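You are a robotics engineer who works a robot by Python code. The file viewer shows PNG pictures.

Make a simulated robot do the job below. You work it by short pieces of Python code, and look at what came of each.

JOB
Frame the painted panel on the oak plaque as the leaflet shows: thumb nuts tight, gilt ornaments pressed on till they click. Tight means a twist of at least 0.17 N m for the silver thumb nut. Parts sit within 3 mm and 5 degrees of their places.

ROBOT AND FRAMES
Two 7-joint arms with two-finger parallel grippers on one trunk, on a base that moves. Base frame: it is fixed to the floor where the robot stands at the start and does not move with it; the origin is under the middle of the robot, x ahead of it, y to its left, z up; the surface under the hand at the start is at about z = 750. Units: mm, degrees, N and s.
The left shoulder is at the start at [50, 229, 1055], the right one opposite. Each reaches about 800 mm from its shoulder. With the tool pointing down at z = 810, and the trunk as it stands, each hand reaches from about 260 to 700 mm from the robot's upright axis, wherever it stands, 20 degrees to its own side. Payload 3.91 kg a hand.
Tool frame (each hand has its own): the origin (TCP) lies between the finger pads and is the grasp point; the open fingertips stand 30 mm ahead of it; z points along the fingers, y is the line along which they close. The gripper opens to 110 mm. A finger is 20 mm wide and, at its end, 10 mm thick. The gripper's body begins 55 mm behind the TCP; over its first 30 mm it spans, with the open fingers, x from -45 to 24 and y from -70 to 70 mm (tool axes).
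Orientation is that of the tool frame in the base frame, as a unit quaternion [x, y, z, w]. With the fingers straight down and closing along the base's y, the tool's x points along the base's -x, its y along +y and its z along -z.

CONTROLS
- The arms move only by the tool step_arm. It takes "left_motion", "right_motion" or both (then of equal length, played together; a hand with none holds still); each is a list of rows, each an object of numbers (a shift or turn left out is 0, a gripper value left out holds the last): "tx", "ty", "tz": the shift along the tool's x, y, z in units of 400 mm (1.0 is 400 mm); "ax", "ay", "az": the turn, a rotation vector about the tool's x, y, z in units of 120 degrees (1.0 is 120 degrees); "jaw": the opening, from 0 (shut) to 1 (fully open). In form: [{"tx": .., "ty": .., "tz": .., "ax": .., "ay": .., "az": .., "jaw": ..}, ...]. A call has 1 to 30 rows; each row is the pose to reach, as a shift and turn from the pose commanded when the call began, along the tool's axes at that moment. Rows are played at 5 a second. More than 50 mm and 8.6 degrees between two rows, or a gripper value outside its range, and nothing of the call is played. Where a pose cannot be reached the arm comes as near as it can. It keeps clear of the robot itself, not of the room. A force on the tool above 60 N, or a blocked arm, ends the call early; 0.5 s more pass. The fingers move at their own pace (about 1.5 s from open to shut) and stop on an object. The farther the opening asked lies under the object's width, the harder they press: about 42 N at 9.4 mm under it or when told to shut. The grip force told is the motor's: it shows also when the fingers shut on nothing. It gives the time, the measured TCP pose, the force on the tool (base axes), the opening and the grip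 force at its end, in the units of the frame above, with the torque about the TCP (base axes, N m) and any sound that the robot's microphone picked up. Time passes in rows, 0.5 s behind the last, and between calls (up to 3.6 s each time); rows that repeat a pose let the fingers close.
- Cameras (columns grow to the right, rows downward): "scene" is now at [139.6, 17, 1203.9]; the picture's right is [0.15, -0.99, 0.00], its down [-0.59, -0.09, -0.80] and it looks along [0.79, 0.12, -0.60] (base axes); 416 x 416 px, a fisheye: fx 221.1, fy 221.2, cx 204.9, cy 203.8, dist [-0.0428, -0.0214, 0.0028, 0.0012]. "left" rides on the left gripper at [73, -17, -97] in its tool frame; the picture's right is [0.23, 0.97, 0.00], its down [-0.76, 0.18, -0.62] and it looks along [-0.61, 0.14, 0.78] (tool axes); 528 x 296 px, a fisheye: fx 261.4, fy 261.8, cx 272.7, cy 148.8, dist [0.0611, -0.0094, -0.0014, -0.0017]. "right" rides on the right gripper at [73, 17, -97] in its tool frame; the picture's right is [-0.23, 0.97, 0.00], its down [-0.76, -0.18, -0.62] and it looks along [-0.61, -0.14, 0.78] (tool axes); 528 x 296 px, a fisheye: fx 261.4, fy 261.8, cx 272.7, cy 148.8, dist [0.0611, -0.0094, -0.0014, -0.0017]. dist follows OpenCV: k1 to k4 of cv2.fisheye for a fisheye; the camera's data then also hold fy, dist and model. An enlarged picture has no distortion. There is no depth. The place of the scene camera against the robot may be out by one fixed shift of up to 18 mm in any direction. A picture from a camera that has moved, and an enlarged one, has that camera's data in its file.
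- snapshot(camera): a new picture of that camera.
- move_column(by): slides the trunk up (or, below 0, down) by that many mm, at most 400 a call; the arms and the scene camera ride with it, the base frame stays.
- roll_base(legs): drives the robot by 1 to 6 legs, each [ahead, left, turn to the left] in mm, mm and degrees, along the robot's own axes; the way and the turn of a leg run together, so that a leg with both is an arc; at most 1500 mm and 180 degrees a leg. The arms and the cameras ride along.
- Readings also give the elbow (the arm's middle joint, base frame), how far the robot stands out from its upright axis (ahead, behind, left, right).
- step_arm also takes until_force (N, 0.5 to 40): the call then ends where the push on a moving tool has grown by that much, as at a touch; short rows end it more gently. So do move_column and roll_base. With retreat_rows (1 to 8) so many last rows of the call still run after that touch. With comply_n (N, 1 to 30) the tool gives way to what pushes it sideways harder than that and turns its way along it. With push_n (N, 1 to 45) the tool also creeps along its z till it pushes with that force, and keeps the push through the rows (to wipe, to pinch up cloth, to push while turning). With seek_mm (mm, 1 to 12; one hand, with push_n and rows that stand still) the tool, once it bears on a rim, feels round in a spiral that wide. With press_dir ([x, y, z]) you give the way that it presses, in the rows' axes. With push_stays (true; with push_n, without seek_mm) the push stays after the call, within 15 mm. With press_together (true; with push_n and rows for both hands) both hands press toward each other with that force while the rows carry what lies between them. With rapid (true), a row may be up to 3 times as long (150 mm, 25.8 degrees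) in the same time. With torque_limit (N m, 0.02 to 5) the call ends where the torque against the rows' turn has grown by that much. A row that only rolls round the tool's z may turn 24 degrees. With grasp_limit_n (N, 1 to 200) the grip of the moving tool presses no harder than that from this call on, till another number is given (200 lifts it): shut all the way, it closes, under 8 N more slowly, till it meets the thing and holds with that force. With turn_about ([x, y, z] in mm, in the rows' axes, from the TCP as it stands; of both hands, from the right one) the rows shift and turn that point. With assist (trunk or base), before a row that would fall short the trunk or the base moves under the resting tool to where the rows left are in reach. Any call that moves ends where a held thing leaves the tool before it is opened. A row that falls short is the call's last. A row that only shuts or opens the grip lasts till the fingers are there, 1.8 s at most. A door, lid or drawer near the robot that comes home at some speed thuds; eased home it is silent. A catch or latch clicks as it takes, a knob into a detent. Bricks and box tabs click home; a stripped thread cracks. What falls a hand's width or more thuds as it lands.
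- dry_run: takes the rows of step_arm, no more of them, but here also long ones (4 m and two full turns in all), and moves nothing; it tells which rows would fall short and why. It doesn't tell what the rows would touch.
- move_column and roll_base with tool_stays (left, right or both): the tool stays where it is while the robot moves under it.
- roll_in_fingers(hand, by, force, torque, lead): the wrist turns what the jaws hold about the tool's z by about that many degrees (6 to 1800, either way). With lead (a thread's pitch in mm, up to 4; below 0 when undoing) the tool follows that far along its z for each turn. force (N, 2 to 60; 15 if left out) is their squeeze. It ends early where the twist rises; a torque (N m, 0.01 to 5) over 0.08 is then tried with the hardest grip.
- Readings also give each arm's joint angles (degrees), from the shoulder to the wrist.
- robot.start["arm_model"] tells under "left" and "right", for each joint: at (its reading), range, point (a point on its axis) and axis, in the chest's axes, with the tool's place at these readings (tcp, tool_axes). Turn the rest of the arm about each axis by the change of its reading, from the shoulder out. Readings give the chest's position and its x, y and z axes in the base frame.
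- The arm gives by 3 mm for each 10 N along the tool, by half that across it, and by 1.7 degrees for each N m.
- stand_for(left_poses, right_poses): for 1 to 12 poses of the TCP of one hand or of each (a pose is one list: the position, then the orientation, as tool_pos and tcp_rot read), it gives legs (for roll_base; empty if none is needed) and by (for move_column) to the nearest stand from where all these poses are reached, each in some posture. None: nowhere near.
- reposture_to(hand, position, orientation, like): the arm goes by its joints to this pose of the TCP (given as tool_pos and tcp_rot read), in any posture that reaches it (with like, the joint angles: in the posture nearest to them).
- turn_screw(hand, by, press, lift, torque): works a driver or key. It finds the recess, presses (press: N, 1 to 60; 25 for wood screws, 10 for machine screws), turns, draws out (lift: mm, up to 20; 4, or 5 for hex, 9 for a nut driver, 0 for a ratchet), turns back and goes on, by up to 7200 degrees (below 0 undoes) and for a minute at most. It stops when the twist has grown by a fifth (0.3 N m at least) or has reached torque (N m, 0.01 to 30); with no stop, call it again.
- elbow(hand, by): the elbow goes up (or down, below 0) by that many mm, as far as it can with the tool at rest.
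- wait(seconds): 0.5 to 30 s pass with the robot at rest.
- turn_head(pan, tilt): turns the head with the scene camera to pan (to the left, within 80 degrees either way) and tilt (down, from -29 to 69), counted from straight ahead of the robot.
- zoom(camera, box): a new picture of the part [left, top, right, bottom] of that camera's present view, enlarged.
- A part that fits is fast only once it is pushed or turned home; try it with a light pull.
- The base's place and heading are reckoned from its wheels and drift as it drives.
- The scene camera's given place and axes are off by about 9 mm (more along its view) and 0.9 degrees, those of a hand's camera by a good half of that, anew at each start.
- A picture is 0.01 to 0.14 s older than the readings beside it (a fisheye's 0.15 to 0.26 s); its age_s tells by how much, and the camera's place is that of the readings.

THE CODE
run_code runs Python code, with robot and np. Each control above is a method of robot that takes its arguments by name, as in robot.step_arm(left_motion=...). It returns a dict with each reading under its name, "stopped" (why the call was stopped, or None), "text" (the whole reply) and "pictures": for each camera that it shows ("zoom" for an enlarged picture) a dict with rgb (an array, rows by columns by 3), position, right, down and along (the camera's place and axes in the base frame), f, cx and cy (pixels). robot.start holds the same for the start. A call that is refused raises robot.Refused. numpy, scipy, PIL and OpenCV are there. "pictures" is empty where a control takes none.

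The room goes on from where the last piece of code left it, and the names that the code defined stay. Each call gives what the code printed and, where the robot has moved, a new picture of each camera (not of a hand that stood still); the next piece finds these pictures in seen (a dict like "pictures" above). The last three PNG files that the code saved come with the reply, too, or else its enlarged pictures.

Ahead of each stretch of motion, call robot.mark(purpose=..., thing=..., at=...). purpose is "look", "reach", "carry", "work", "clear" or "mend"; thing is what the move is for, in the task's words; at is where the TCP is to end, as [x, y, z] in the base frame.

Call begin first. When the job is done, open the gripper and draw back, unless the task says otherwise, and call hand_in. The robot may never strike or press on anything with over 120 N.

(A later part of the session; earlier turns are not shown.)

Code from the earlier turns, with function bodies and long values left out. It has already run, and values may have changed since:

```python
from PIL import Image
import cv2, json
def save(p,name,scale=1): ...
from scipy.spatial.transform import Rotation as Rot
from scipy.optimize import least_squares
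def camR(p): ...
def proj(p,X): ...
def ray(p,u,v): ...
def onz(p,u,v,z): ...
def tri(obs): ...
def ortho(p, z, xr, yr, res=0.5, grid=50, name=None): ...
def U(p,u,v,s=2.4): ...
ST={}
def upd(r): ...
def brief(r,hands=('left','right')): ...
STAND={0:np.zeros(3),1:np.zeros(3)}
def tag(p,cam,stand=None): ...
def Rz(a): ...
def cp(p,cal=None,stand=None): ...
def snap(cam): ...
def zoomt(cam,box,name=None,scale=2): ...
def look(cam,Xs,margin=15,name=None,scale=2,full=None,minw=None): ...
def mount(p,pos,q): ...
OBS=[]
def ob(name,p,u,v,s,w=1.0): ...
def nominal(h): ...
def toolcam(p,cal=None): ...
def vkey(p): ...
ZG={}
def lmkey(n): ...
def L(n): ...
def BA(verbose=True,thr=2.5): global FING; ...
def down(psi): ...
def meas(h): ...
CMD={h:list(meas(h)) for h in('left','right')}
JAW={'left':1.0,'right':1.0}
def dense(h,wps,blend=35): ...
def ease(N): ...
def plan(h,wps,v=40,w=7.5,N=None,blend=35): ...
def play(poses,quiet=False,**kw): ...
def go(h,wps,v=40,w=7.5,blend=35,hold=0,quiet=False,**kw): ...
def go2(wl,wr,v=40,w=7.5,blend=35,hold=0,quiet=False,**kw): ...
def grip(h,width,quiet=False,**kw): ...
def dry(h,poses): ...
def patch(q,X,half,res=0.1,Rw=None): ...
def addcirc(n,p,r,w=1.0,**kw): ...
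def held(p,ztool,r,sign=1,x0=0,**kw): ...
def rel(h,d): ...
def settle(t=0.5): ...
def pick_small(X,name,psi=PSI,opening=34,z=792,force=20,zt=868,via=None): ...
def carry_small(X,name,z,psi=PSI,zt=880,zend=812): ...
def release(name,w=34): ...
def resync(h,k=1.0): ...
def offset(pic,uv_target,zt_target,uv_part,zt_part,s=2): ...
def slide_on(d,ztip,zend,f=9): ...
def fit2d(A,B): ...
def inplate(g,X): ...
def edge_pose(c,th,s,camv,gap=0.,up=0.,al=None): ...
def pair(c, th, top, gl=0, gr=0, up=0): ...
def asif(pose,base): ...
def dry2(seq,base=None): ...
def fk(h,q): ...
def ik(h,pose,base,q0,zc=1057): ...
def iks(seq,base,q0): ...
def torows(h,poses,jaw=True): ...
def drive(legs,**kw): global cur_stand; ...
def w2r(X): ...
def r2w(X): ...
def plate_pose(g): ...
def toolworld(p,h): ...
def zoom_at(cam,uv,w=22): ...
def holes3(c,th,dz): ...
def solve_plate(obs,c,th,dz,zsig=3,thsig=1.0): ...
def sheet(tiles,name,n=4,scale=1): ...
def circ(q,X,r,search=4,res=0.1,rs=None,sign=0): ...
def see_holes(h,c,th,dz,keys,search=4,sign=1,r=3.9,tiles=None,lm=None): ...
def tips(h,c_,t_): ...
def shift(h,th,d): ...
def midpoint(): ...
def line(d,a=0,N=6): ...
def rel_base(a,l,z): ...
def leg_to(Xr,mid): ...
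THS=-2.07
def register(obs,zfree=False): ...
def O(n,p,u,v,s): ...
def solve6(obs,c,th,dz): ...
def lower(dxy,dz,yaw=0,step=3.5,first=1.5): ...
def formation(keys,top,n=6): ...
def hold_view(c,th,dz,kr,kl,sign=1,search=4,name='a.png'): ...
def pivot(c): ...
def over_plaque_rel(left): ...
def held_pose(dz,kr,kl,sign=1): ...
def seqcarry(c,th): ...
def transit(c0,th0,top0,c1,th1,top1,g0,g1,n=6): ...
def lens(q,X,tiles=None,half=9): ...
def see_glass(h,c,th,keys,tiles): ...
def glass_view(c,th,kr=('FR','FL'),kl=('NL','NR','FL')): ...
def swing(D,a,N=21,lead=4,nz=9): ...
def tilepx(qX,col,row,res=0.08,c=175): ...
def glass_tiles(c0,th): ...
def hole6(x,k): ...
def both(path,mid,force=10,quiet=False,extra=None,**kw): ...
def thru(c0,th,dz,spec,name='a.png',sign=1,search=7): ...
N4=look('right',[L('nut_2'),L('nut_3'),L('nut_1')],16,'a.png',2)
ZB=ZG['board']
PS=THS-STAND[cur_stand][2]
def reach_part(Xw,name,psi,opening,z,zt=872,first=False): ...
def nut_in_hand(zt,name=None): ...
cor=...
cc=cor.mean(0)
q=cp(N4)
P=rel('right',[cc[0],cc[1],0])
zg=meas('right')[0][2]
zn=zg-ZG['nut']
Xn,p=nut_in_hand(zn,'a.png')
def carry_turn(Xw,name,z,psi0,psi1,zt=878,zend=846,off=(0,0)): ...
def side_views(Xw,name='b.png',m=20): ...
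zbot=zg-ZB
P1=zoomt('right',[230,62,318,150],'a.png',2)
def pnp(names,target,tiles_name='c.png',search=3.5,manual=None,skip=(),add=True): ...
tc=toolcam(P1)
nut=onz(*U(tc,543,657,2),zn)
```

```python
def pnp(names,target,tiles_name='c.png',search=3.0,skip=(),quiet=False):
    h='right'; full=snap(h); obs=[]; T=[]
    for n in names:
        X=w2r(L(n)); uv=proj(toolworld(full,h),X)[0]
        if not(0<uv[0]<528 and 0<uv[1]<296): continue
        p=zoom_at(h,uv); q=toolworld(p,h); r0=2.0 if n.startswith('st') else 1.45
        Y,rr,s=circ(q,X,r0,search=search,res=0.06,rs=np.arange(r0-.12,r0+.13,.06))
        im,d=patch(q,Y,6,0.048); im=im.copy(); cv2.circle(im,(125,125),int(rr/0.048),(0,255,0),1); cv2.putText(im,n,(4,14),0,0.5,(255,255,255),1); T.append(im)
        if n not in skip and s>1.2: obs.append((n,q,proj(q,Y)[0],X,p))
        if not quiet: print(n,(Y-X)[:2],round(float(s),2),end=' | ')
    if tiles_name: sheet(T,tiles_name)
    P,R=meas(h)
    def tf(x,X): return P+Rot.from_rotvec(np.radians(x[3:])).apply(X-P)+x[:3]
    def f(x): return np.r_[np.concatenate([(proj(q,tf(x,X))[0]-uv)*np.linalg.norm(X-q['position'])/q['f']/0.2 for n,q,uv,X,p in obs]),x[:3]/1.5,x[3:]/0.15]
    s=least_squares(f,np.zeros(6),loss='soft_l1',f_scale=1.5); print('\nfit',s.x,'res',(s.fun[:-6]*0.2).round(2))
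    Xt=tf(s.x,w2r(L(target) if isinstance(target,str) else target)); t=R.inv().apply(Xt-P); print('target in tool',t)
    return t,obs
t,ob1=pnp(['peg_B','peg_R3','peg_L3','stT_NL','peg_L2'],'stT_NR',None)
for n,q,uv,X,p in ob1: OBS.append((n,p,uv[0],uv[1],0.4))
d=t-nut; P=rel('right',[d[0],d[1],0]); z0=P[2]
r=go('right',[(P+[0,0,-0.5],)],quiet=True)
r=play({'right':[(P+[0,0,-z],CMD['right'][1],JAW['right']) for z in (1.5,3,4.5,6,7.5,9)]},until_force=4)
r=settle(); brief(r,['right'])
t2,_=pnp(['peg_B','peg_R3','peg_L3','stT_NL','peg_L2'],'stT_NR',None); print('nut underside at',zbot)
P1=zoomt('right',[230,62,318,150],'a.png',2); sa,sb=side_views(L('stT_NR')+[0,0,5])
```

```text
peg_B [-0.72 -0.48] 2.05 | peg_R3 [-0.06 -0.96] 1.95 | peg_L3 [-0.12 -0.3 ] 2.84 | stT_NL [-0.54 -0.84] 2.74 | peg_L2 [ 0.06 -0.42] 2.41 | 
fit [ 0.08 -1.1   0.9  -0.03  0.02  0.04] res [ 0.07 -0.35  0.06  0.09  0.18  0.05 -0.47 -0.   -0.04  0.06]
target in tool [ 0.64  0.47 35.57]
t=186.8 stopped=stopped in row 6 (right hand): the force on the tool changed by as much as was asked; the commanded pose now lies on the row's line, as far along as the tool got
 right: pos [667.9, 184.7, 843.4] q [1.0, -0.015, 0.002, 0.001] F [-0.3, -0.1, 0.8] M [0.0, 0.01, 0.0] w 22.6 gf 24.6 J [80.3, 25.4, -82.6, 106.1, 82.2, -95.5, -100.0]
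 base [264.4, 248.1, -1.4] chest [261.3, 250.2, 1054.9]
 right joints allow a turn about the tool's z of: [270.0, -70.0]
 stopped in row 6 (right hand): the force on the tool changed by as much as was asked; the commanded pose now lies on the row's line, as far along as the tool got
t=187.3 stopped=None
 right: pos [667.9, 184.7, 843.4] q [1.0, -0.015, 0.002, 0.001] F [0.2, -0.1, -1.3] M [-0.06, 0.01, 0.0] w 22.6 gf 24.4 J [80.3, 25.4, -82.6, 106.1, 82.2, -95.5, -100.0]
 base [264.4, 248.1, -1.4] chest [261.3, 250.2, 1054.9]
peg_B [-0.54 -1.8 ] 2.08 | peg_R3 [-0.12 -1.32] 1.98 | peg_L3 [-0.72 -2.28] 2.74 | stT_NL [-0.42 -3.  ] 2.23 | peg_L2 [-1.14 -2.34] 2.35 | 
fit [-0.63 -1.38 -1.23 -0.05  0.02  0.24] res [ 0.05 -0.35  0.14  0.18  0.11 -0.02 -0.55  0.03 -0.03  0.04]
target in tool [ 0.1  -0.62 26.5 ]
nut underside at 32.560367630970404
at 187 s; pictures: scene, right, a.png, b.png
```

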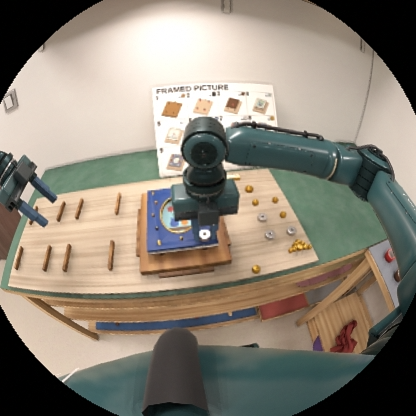

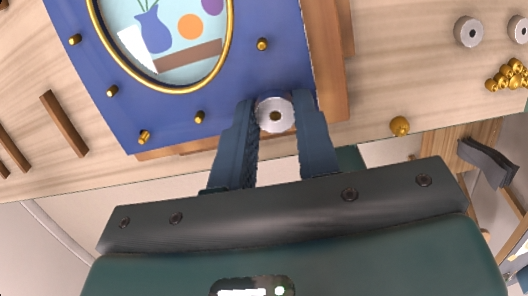

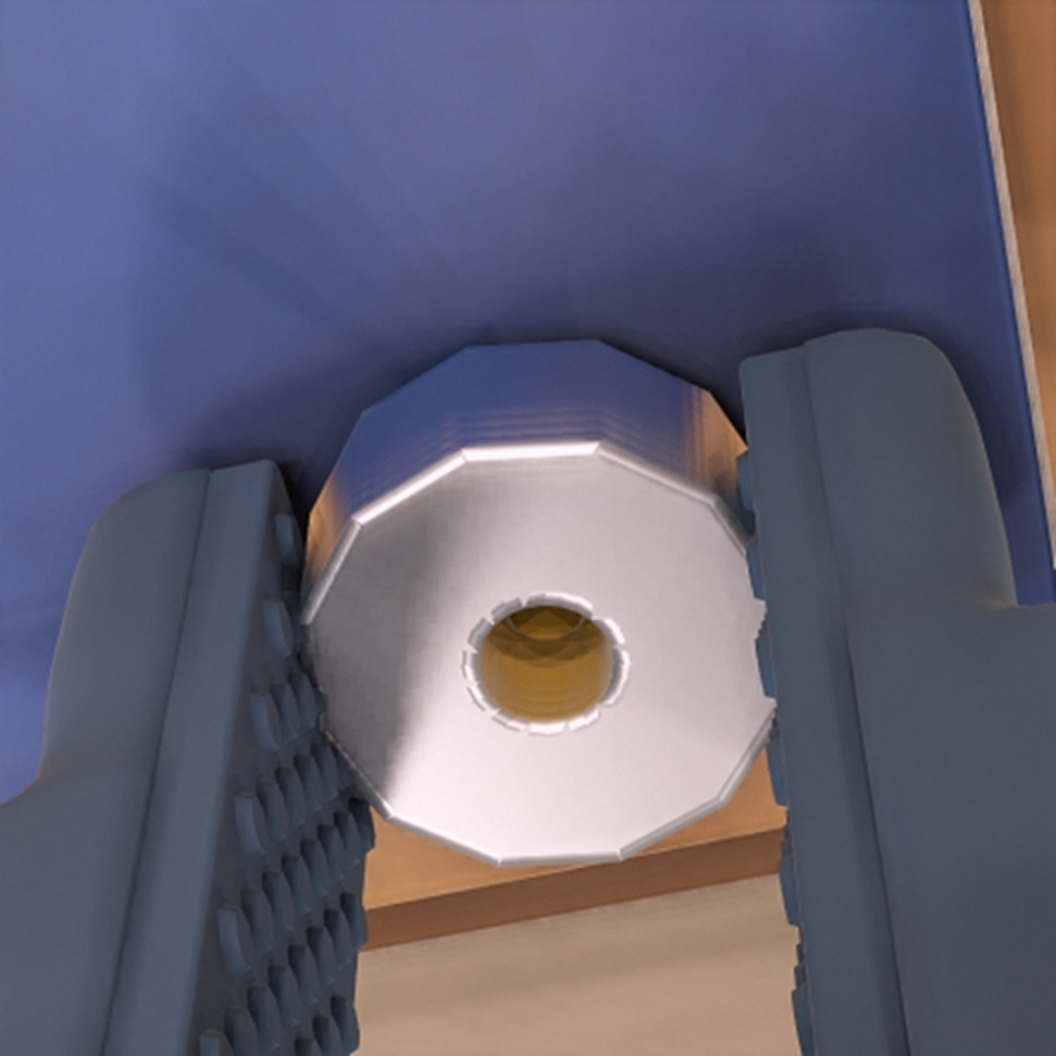

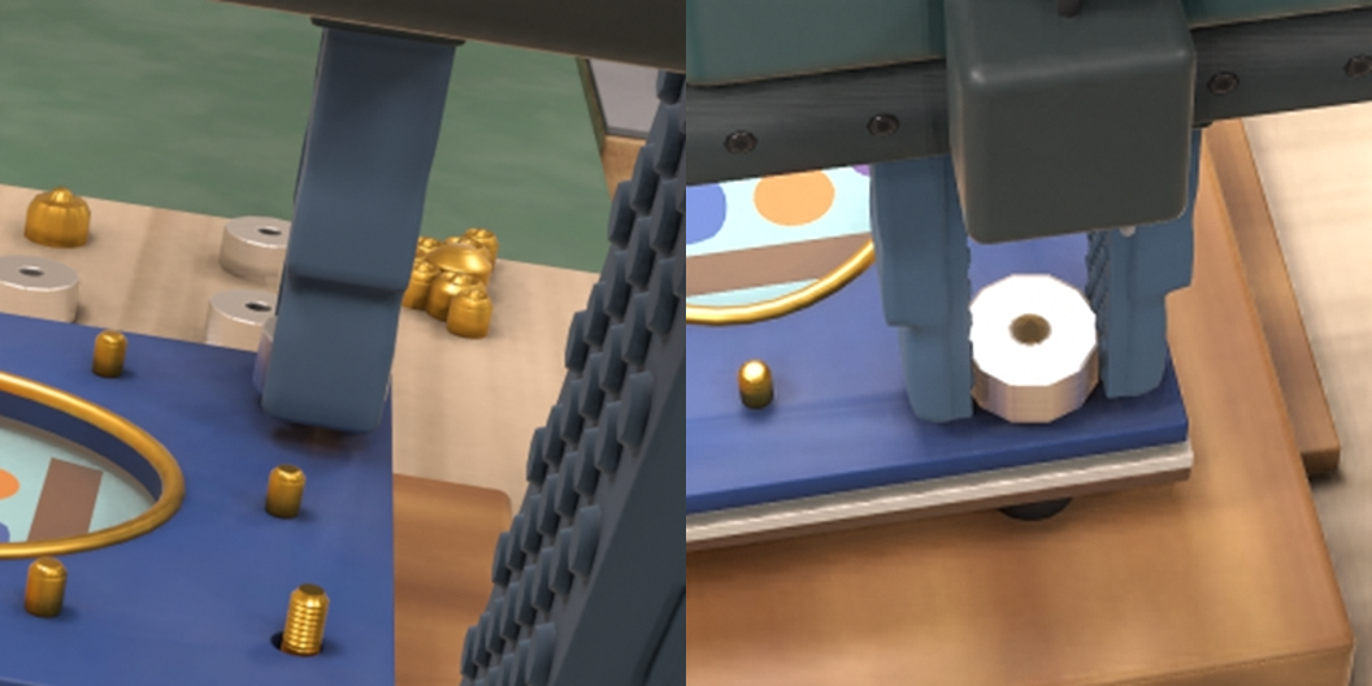

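```python
robot.mark(purpose='work',thing='silver thumb nut',at=[668,185,841])
r=upd(robot.roll_in_fingers(hand='right',by=1440,force=15,torque=0.25,lead=1.0))
print(r['text'][:300]); brief(r,['right']); resync('right')
JAW['right']=r['right_gripper_width']/110
r=settle()
P1=zoomt('right',[230,62,318,150],'a.png',2); sa,sb=side_views(L('stT_NR')+[0,0,0])
```

```text
time_s: 246.2
left_tool_pos: [710.5, 524.4, 936.4]
left_tcp_rot: [0.697, 0.675, -0.168, 0.174]
left_force: [-0.2, -0.3, 0.0]
left_mean force: [-0.02, -0.29, -0.06]
left_moment: [0.01, -0.02, 0.0]
left_gripper_width: 59.6
left_finger_force: 0.0
left_joint angles: [68.2, 66.5, -53.5, 101.2, 107.8, -91
t=246.2 stopped=None
 right: pos [668.5, 186.4, 841.6] q [0.592, 0.806, -0.004, -0.001] F [0.1, 0.1, -0.6] M [0.03, -0.02, -0.03] w 35.9 gf 0.0 J [59.6, 18.5, -59.3, 105.4, 65.4, -115.2, 144.5]
 base [264.4, 248.1, -1.4] chest [261.6, 250.5, 1055.7]
 fingers rolled: 1150.0
 strokes: 7
at 247 s; pictures: scene, right, a.png, b.png
```

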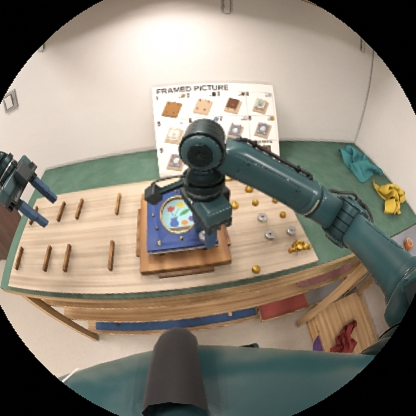

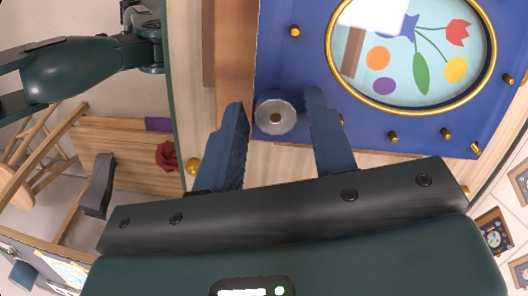

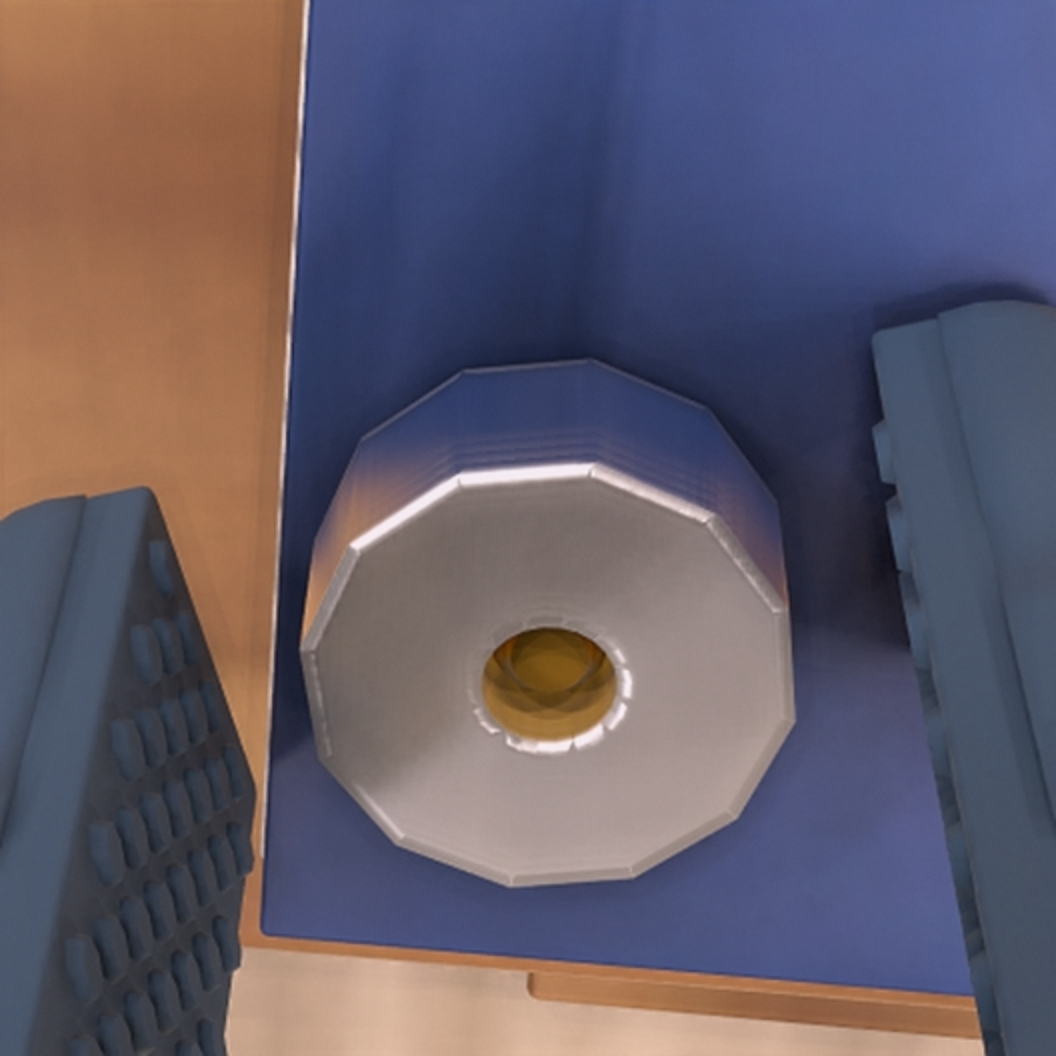

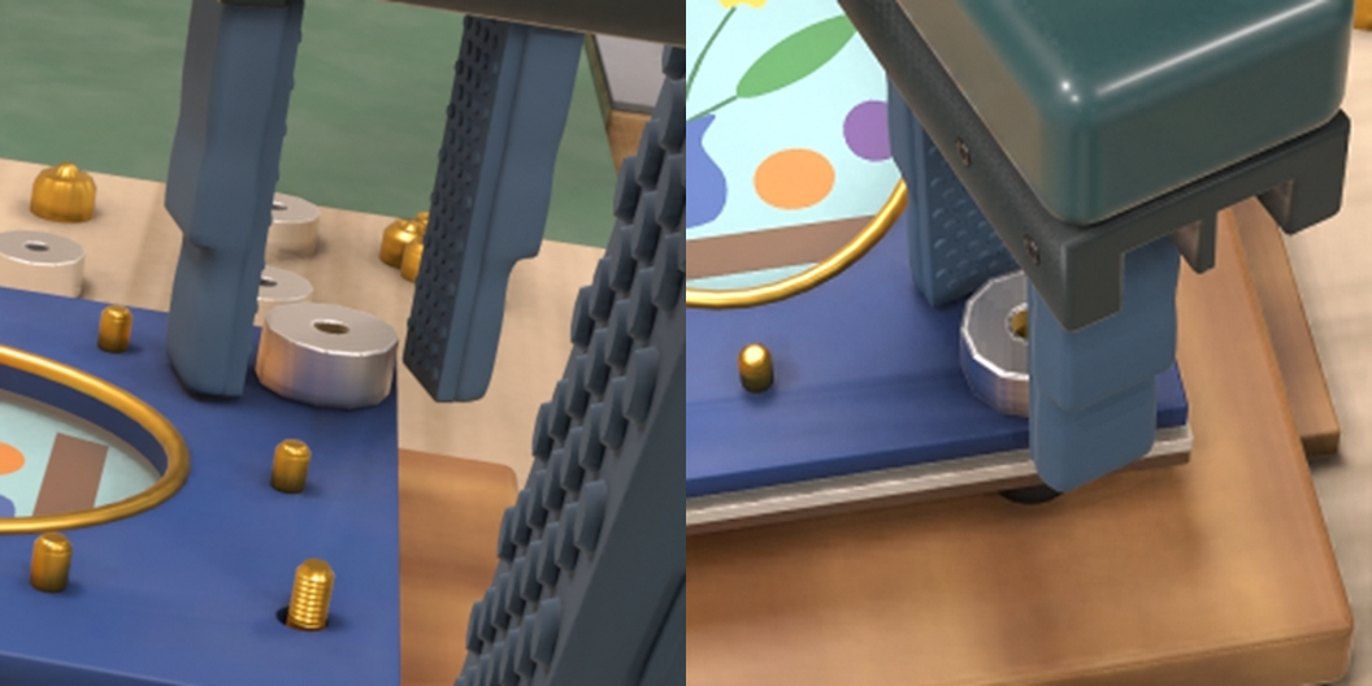

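```python
print({k:v for k,v in ST.items() if not k.startswith(('left','right_'))})
t2,ob2=pnp(['peg_R3','peg_L3','stT_NL','peg_L2','peg_R2','peg_T','peg_L1'],'stT_NR','c.png')
tc=toolcam(P1)
for z in (20,21,22,23): 
    cor=np.array([onz(*U(tc,u,v,2),z) for u,v in [(458,474),(594,463),(714,513),(788,612),(795,720),(736,818),(634,877),(512,886),(399,843),(321,759),(302,650),(351,547)]]); cc=cor.mean(0); print(z,cc,np.linalg.norm(cor-cc,axis=1).mean())
q=cp(sa); u,v=528-330/1.3,528-327/1.3
d=ray(q,u-1,v-1); XY=L('stT_NR')[:2]; k=((XY-q['position'][:2])@d[:2])/(d[:2]@d[:2]); print('nut top by left camera',q['position']+k*d)
```

```text
{'stopped': None, 'time_s': 246.8, 'trunk travel left (down, up)': [-275.0, 228.0], 'robot x, y, heading': [264.4, 248.1, -1.4], 'stands out': [496.0, 295.0, 575.0, 376.0], 'chest position': [261.6, 250.5, 1055.7], 'chest axes': [[0.9996, -0.0276, 0.0], [0.0276, 0.9996, 0.0], [0.0, 0.0, 1.0]], 'head pan, tilt': [-10.1, 45.1], "right joints allow a turn about the tool's z of": [270.0, -70.0], 'stopped in row 6 (right hand)': "the force on the tool changed by as much as was asked; the commanded pose now lies on the row's line, as far along as the tool got", 'fingers rolled': 1150.0, 'strokes': 7}
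peg_R3 [1.2 0. ] 1.49 | peg_R2 [ 0.48 -1.32] 1.81 | peg_T [ 1.26 -0.24] 1.66 | 
fit [ 0.45  0.02  0.53 -0.   -0.04 -0.05] res [-0.65  0.28  0.77 -0.74 -0.02  0.06]
target in tool [ 0.11  0.96 22.93]
20 [-0.32  0.06 20.  ] 12.335961459304192
21 [-0.92 -0.08 21.  ] 12.432478736780508
22 [-1.52 -0.22 22.  ] 12.528996014256814
23 [-2.12 -0.35 23.  ] 12.625513291733126
nut top by left camera [663.77 185.27 821.32]
at 247 s; pictures: c.png
```

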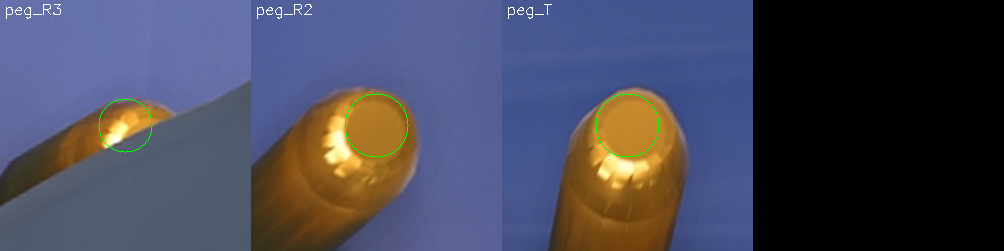

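```python
def roll(by,torque=0.25,force=15):
    r=upd(robot.roll_in_fingers(hand='right',by=by,force=force,torque=torque,lead=1.0))
    print('\n'.join(l for l in r['text'].split('\n') if not l.startswith(('left','chest','head','trunk','robot x','stands','right_elbow')))); resync('right'); JAW['right']=r['right_gripper_width']/110; return r
r=roll(720)
```

```text
time_s: 289.2
right_tool_pos: [668.1, 185.0, 841.0]
right_tcp_rot: [-0.63, 0.777, -0.004, -0.004]
right_force: [-0.4, -1.6, -0.3]
right_mean force: [-0.35, -0.01, 0.01]
right_moment: [0.0, -0.01, 0.03]
right_gripper_width: 36.3
right_finger_force: 0.0
right_joint angles: [68.9, 22.7, -70.5, 105.5, 73.6, -105.9, -2.4]
fingers rolled: 386.0
strokes: 5
stopped: the twist at the wrist rose to the torque asked for
at 289 s; pictures: scene, right
```

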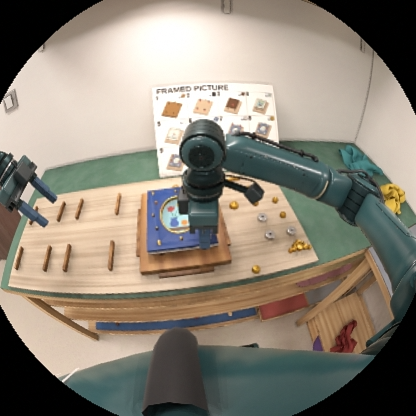

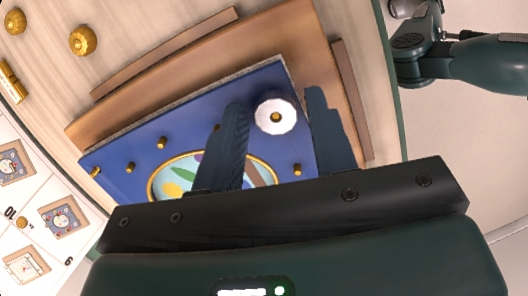

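```python
def nut_phase(h='right',zt=20.3,name=None):
    """centre and 12-gon phase of the nut between the fingers; phase in world degrees mod 30"""
    p=zoomt('right',[230,62,318,150]); tc=toolcam(p); im,d=patch(tc,np.array([0,0,zt]),17,0.06)
    g=cv2.GaussianBlur(np.sqrt(im.astype(np.float32)+4).mean(2),(0,0),1.5); gx=cv2.Sobel(g,cv2.CV_32F,1,0);gy=cv2.Sobel(g,cv2.CV_32F,0,1)
    Yy,Xx=np.meshgrid(d,d); rr=np.hypot(Xx,Yy); m=(rr>10.3)&(rr<13.3)&(np.abs(Yy)<9.5)
    ang=np.arctan2(-gx,-gy); w=np.hypot(gx,gy)*m; z=(w*np.exp(12j*ang)).sum(); ph=np.degrees(np.angle(z))/12
    x=meas(h)[1].apply([1,0,0]); yaw=np.degrees(np.arctan2(x[1],x[0]))
    if name: save(im,name,1.5)
    print('flat normal in tool',round(ph,2),'world',round((yaw-ph)%30,2),'q',round(abs(z)/w.sum(),2)); return ph
r=settle(); ph=nut_phase(name='a.png'); sa,sb=side_views(L('stT_NR'))
```

```text
flat normal in tool 7.5 world 10.57 q 0.62
at 290 s; pictures: scene, a.png, b.png
```

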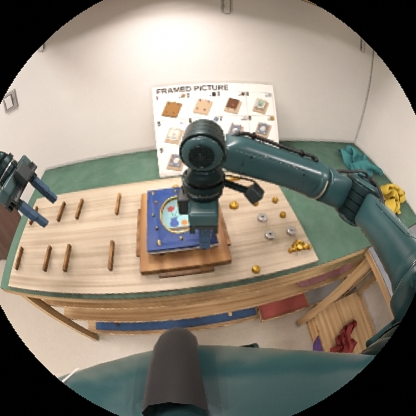

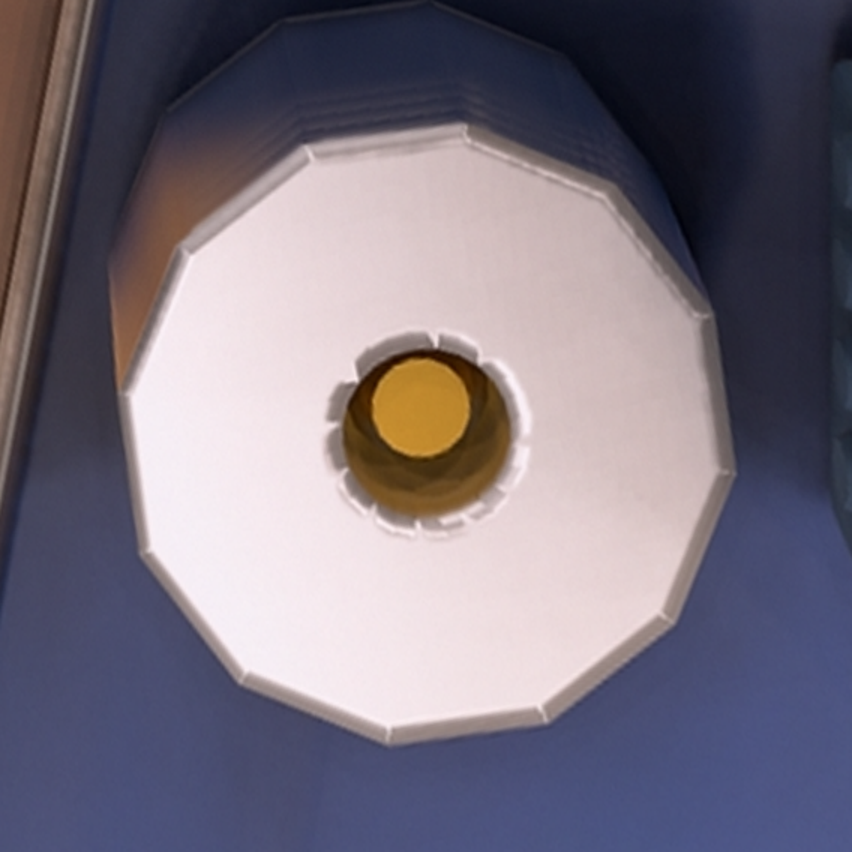

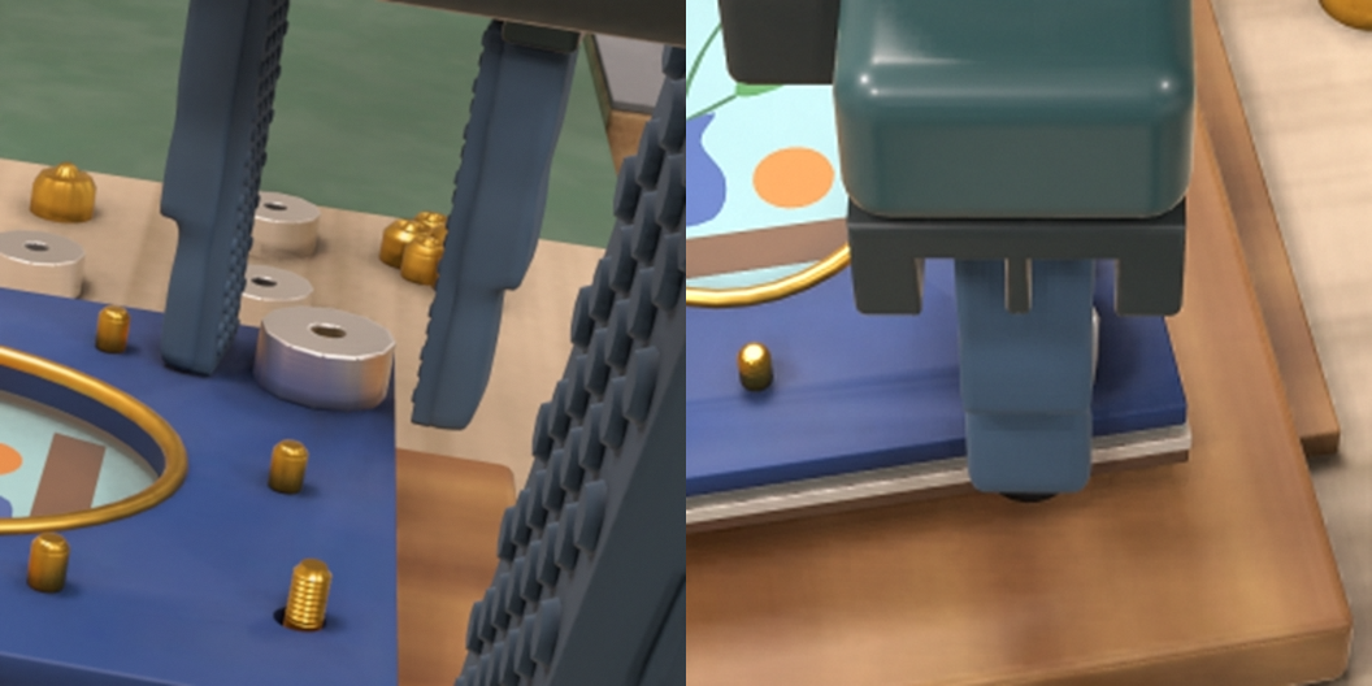

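```python
def spin(h,deg): return CMD[h][1]*Rot.from_euler('z',deg,degrees=True)
P=CMD['right'][0]+[0,0,1.0]
r=play({'right':[(P,spin('right',7.5),29/110)]},quiet=True)
r=grip('right',0,grasp_limit_n=200)
r=settle(); m0=r['right_moment']; print(m0,r.get('right_mean force'))
R1=CMD['right'][1]; P=CMD['right'][0]
r=play({'right':[(P,R1*Rot.from_euler('z',a,degrees=True),0) for a in np.arange(0.5,8.1,0.5)]},torque_limit=0.2)
ms=[r['right_moment']]
for i in range(2): r=settle(); ms.append(r['right_moment'])
print(np.array(ms), np.degrees((R1.inv()*meas('right')[1]).as_rotvec())); ph=nut_phase(zt=21.3,name='a.png')
```

```text
t=291.1 stopped=None
 right: pos [669.7, 184.5, 840.2] q [-0.577, 0.817, -0.004, -0.004] F [1.2, -0.4, 0.0] M [0.03, 0.01, 0.04] w 22.8 gf 41.7 J [71.5, 23.4, -73.1, 105.5, 75.7, -103.7, 5.9]
 base [264.4, 248.1, -1.4] chest [261.8, 249.0, 1054.1]
 right joints allow a turn about the tool's z of: [170.0, -180.0]
[-0.06, -0.09, 0.02] [0.46, -0.32, -0.35]
t=292.6 stopped=stopped in row 3 (right hand): the torque grew by the amount asked; the commanded pose is now the measured one
 right: pos [669.7, 184.5, 840.2] q [-0.575, 0.818, -0.004, -0.004] F [0.1, -0.2, 1.0] M [-0.07, -0.08, 0.06] w 22.7 gf 41.7 J [73.3, 23.9, -75.5, 105.4, 77.1, -101.7, 6.5]
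 base [264.4, 248.1, -1.4] chest [262.3, 248.5, 1056.7]
 right joints allow a turn about the tool's z of: [170.0, -180.0]
 stopped in row 3 (right hand): the torque grew by the amount asked; the commanded pose is now the measured one
[[-0.07 -0.08  0.06]
 [ 0.    0.07  0.06]
 [ 0.02  0.04  0.  ]] [0.01 0.02 0.13]
flat normal in tool 0.23 world 10.14 q 0.52
at 294 s; pictures: scene, right, a.png
```

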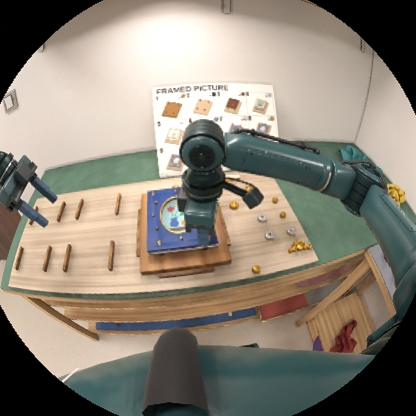

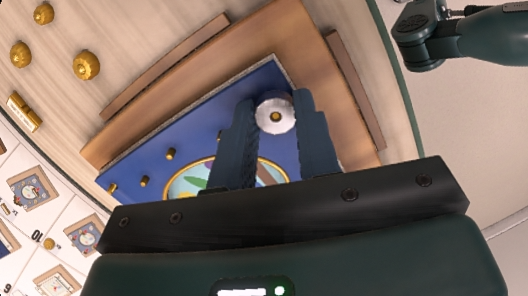

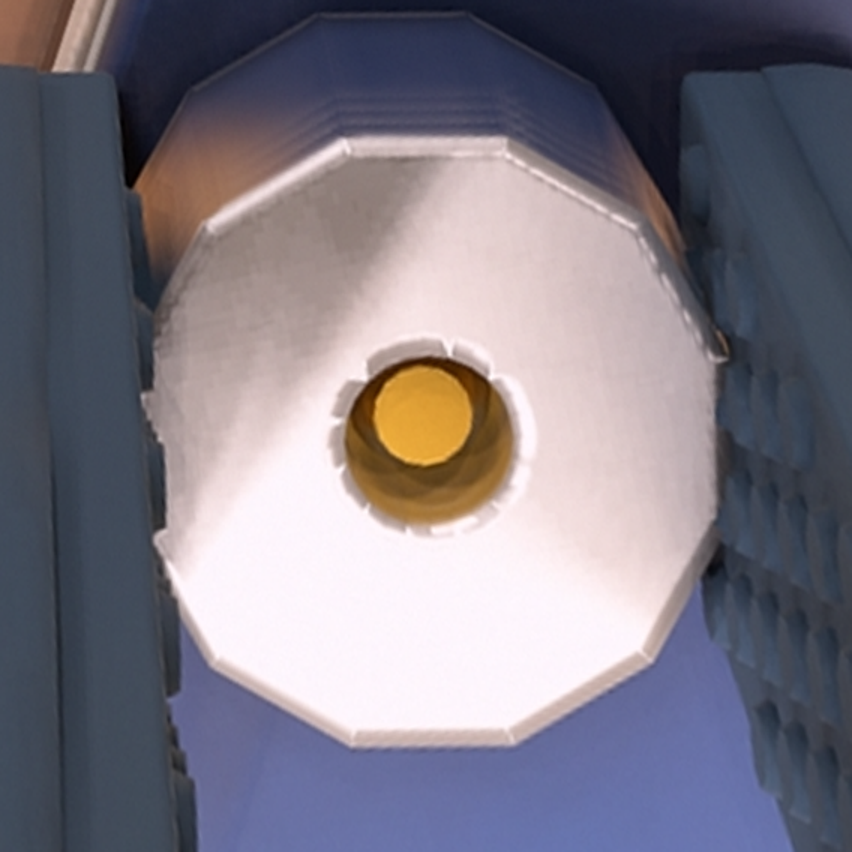

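```python
import datetime; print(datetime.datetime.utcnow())
def nut_fit(zt,name=None):
    p=zoomt('right',[230,62,318,150]); tc=toolcam(p); res=0.06; im,d=patch(tc,np.array([0,0,zt]),19,res)
    g=cv2.GaussianBlur(np.sqrt(im.astype(np.float32)+4),(0,0),1.2); gx=cv2.Sobel(g,cv2.CV_32F,1,0);gy=cv2.Sobel(g,cv2.CV_32F,0,1); c=len(d)//2
    def pts(x,y,ph,ap):
        P=[];N=[]
        for k in range(12):
            a=np.radians(ph+30*k); n=np.array([np.cos(a),np.sin(a)]); t=np.array([-n[1],n[0]])
            for s in(-2.2,-1.1,0,1.1,2.2): P.append([x,y]+n*ap+t*s);N.append(n)
        return np.array(P),np.array(N)
    def score(v):
        P,N=pts(*v); rr=(c-P[:,0]/res).astype(np.float32)[None];cc=(c-P[:,1]/res).astype(np.float32)[None]
        ax=cv2.remap(gx,cc,rr,cv2.INTER_LINEAR)[0];ay=cv2.remap(gy,cc,rr,cv2.INTER_LINEAR)[0]
        return np.sqrt(np.linalg.norm(ay*N[:,:1]+ax*N[:,1:],axis=1)).mean()
    X0,rr,s=circ(tc,np.array([0,0,zt]),4.05,search=4.5,rs=[3.95,4.05,4.15])
    best=max(((score((X0[0]+dx,X0[1]+dy,ph,ap)),X0[0]+dx,X0[1]+dy,ph,ap) for dx in np.arange(-.6,.61,.15) for dy in np.arange(-.45,.46,.15) for ph in np.arange(-15,15,1.5) for ap in(11.85,12.0)))
    print('nut: hole',X0[:2],'outline',np.round(best[1:],2),'score',round(float(best[0]),2))
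    if name:
        im=im.copy()
        for x,y in pts(*best[1:])[0]: cv2.circle(im,(int(round(c-y/res)),int(round(c-x/res))),1,(0,255,0),-1)
        save(im,name,1)
    return np.array([(best[1]+X0[0])/2,(best[2]+X0[1])/2,zt]),best[3]
def take_nut(n):
    r=reach_part(L(n),'silver thumb nut',PS+15,40,ZB+34.5,zt=876)
    zn=meas('right')[0][2]-ZG['nut']; X,ph=nut_fit(zn)
    if np.abs(X[:2]).max()>4.2: raise RuntimeError('nut not centred')
    P=rel('right',[X[0],X[1],0]); P[2]=CMD['right'][0][2]-(meas('right')[0][2]-(ZB+33.5))
    r=play({'right':[(P,spin('right',ph),31/110)]},quiet=True)
    r=grip('right',0,grasp_limit_n=25,quiet=True); r=settle(); brief(r,['right'])
    zg=meas('right')[0][2]; X,ph=nut_fit(zg-ZG['nut'],'a.png'); return zg,X
release('silver thumb nut',38)
zg,nut=take_nut('nut_3')
```

```text
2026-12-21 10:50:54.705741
t=297.7 stopped=None
 right: pos [735.2, 26.1, 793.8] q [-0.12, 0.993, -0.001, -0.002] F [-0.5, 0.1, -0.3] M [0.0, -0.01, -0.03] w 39.9 gf 0.1 J [73.3, 44.6, -80.1, 96.5, 78.1, -89.6, 35.6]
 base [264.4, 248.1, -1.4] chest [263.0, 250.7, 1055.6]
nut: hole [ 1.75 -4.45] outline [ 2.05 -4.75  0.   11.85] score 1.97
Traceback (most recent call last):
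  File "code99", line 33, in <module>
    zg,nut=take_nut('nut_3')
           ~~~~~~~~^^^^^^^^^
  File "code99", line 27, in take_nut
    if np.abs(X[:2]).max()>4.2: raise RuntimeError('nut not centred')
                                ^^^^^^^^^^^^^^^^^^^^^^^^^^^^^^^^^^^^^
RuntimeError: nut not centred
at 298 s; pictures: scene, right, 564_zoom.png
```

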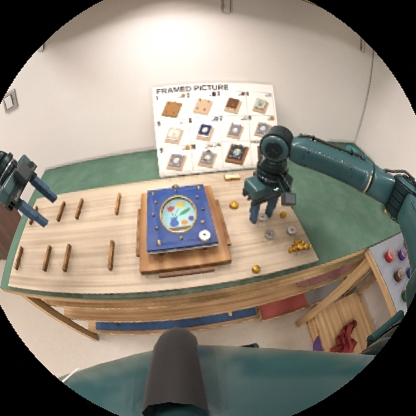

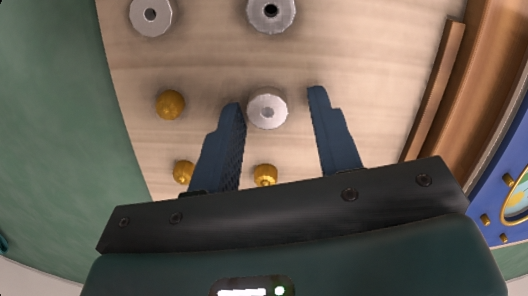

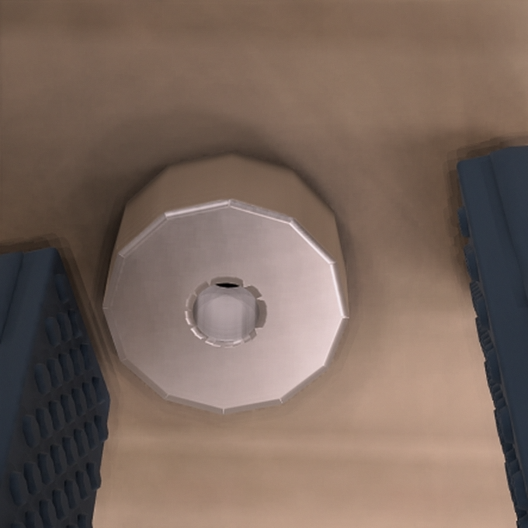

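```python
import inspect
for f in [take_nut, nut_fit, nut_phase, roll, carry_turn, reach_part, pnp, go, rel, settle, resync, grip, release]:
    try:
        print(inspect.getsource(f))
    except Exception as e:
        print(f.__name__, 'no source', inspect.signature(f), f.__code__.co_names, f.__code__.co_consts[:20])
print(CMD['right'], JAW)
print(meas('right'))
p=zoomt('right',[230,62,318,150],'cur',4)
```

```text
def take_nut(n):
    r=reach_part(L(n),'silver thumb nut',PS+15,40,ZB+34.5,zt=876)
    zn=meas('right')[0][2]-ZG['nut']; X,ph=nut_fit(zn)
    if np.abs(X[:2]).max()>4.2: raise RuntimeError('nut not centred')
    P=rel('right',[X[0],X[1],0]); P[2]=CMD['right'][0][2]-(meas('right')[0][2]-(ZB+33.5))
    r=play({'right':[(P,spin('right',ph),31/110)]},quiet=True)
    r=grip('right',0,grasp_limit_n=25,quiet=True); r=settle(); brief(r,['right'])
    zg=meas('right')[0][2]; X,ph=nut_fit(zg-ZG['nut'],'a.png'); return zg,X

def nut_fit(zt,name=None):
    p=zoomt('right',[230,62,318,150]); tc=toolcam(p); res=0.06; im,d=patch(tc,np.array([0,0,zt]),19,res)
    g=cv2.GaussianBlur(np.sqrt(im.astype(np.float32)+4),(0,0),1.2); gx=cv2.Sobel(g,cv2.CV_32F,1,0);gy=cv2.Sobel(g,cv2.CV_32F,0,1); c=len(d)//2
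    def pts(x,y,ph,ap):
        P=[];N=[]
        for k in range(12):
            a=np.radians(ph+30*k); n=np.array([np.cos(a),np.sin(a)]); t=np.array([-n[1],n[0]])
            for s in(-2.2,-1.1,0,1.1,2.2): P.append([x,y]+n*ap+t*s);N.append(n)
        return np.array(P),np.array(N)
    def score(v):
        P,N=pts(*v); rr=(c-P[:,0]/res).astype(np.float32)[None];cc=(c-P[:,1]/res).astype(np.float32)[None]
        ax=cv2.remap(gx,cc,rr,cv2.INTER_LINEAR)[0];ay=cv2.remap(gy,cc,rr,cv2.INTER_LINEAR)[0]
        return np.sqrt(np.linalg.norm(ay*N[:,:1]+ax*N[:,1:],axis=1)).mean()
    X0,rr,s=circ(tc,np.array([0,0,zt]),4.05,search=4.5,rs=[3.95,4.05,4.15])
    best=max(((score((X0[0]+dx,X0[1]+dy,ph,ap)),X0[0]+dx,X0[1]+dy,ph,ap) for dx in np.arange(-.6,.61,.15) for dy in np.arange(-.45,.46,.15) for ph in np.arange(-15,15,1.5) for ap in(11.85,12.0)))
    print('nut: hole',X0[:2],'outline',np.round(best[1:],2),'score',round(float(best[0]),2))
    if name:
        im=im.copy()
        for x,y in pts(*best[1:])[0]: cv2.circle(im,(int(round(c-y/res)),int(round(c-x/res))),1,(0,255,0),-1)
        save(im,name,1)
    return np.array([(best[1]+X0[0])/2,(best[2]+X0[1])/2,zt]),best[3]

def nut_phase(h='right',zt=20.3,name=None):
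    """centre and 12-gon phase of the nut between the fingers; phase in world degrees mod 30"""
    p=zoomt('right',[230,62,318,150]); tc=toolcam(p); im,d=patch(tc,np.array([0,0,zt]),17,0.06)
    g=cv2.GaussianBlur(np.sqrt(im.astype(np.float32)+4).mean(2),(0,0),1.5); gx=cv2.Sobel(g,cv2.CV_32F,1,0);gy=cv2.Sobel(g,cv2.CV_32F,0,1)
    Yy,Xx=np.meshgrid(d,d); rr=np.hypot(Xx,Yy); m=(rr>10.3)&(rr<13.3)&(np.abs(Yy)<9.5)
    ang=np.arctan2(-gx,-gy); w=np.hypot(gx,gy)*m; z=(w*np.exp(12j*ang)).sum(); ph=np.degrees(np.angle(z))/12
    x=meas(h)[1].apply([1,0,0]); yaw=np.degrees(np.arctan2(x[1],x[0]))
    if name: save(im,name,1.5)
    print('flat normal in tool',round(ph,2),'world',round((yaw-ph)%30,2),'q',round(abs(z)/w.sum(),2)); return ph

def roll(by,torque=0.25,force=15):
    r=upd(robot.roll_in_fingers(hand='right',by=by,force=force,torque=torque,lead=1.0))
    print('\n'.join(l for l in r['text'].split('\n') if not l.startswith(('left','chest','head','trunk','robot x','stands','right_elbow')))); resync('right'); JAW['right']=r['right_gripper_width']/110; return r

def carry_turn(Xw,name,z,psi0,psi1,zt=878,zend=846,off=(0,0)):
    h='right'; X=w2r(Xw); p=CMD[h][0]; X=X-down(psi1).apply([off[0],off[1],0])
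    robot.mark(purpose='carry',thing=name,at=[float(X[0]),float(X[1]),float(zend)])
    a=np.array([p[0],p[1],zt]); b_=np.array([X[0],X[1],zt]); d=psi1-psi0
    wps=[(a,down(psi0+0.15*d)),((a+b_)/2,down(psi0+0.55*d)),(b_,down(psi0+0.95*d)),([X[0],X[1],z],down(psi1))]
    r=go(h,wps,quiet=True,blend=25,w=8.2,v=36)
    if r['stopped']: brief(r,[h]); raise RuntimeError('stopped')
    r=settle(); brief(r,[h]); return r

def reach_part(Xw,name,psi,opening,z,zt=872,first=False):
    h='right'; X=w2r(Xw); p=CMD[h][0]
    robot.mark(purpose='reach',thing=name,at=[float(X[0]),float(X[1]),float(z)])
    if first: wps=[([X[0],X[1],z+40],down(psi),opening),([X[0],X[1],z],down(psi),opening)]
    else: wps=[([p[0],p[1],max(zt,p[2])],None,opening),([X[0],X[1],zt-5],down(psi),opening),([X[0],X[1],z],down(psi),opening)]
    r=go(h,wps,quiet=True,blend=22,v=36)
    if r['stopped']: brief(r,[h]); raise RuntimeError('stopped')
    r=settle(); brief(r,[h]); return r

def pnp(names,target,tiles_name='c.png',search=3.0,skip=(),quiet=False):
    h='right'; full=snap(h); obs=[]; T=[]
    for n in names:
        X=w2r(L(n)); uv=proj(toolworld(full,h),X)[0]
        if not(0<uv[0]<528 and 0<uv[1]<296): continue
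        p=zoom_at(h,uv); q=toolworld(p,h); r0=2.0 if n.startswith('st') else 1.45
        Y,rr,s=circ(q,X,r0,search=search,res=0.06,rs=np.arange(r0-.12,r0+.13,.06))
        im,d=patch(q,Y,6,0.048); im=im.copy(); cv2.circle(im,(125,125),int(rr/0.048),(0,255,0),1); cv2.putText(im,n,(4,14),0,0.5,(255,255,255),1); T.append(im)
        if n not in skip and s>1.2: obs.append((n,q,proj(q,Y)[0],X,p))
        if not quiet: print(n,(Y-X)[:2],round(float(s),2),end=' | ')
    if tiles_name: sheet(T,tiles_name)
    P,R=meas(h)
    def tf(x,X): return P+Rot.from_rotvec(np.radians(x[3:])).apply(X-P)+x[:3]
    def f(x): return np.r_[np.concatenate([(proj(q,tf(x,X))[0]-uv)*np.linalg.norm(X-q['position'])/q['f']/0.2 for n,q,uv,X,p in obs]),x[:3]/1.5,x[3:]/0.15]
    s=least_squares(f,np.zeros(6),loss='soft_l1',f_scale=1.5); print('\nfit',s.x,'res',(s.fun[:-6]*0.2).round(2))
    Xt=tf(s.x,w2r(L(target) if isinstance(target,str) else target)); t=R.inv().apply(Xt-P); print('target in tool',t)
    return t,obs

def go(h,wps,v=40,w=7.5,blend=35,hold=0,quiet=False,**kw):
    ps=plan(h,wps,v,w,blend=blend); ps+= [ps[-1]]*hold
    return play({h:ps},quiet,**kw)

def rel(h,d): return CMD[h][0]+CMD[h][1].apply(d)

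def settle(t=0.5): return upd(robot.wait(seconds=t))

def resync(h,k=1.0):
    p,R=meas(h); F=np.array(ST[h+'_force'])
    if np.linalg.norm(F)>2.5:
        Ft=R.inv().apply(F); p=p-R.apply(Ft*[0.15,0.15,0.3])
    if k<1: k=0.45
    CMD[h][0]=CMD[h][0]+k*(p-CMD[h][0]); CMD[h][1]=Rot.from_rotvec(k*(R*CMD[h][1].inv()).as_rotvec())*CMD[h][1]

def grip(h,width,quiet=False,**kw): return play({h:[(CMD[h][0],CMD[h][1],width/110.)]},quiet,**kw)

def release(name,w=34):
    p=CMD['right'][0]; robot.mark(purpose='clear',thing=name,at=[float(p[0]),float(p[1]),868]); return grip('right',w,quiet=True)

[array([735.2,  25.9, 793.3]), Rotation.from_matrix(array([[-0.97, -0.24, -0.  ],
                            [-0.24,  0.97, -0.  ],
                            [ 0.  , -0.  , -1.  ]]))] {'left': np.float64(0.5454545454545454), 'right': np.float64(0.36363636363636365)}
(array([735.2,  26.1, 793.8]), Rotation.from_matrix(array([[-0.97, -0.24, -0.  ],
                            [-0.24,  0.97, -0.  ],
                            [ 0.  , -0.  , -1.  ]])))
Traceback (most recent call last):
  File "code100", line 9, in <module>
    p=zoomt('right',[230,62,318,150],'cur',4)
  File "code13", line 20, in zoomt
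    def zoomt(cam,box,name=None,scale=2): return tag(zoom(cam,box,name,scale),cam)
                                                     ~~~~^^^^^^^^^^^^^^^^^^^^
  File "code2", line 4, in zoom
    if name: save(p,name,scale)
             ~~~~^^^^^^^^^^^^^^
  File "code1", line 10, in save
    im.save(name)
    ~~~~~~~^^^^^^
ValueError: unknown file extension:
at 298 s; pictures: 566_zoom.png
```

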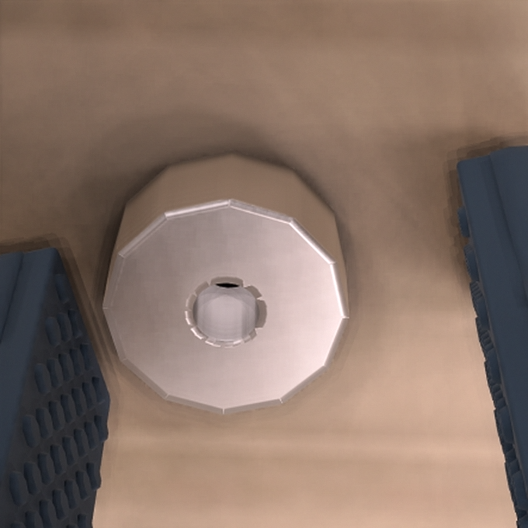

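```python
src=inspect.getsource(nut_fit).replace("search=4.5","search=7.0")
exec(src)
zn=meas('right')[0][2]-ZG['nut']; X,ph=nut_fit(zn,'a.png'); print(X,ph,zn)
print(w2r(L('nut_3')), rel('right',[X[0],X[1],0]))
for n in ['nut_1','nut_2','nut_3','nut_4']: print(n,L(n),w2r(L(n)))
print(STAND[cur], PS)
```

```text
nut: hole [ 1.75 -4.45] outline [ 2.05 -4.75  0.   11.85] score 2.0
[ 1.9  -4.6  24.35] 0.0 24.353101551891086
[734.84  21.21 769.45] [734.45  20.98 793.31]
nut_1 [668.82  21.59 769.45] [677.04  22.89 769.45]
nut_2 [728.75  81.14 769.45] [736.51  82.92 769.45]
nut_3 [726.6   19.46 769.45] [734.84  21.21 769.45]
nut_4 [666.59 -40.23 769.45] [675.3  -38.94 769.45]
Traceback (most recent call last):
  File "code101", line 6, in <module>
    print(STAND[cur], PS)
                ^^^
NameError: name 'cur' is not defined
at 298 s; pictures: a.png
```

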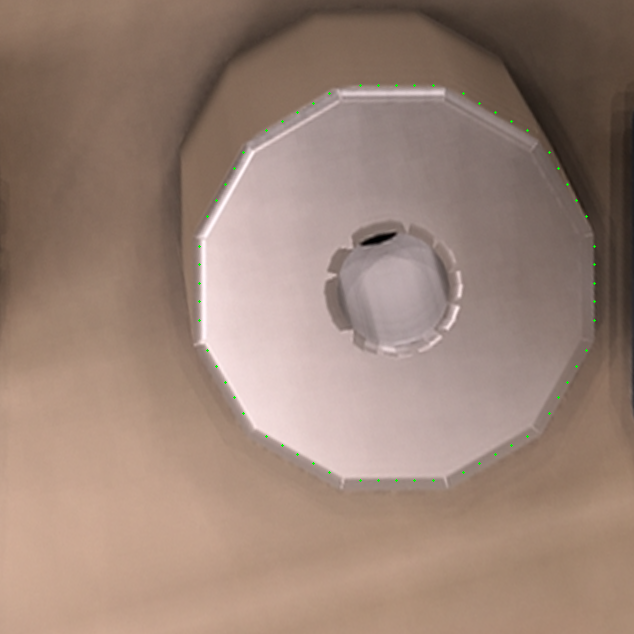

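```python
P=rel('right',[X[0],X[1],0]); P[2]=CMD['right'][0][2]-(meas('right')[0][2]-(ZB+33.5))
robot.mark(purpose='reach',thing='silver thumb nut',at=[float(v) for v in P])
r=play({'right':[(P,spin('right',ph),31/110)]},quiet=True)
r=grip('right',0,grasp_limit_n=25,quiet=True); r=settle(); brief(r,['right'])
zg=meas('right')[0][2]; X,ph=nut_fit(zg-ZG['nut'],'a.png'); print(zg,X)
```

```text
t=299.9 stopped=None
 right: pos [735.2, 18.5, 791.3] q [-0.12, 0.993, 0.0, -0.002] F [-0.6, 0.0, 0.1] M [0.0, -0.03, 0.02] w 23.2 gf 24.4 J [72.9, 45.4, -80.0, 96.4, 78.0, -89.2, 34.8]
 base [264.4, 248.1, -1.4] chest [263.0, 250.7, 1055.6]
nut: hole [0.55 0.15] outline [ 1.   -0.15  6.   11.85] score 1.73
791.3 [ 0.77  0.   21.85]
at 300 s; pictures: scene, right, a.png
```

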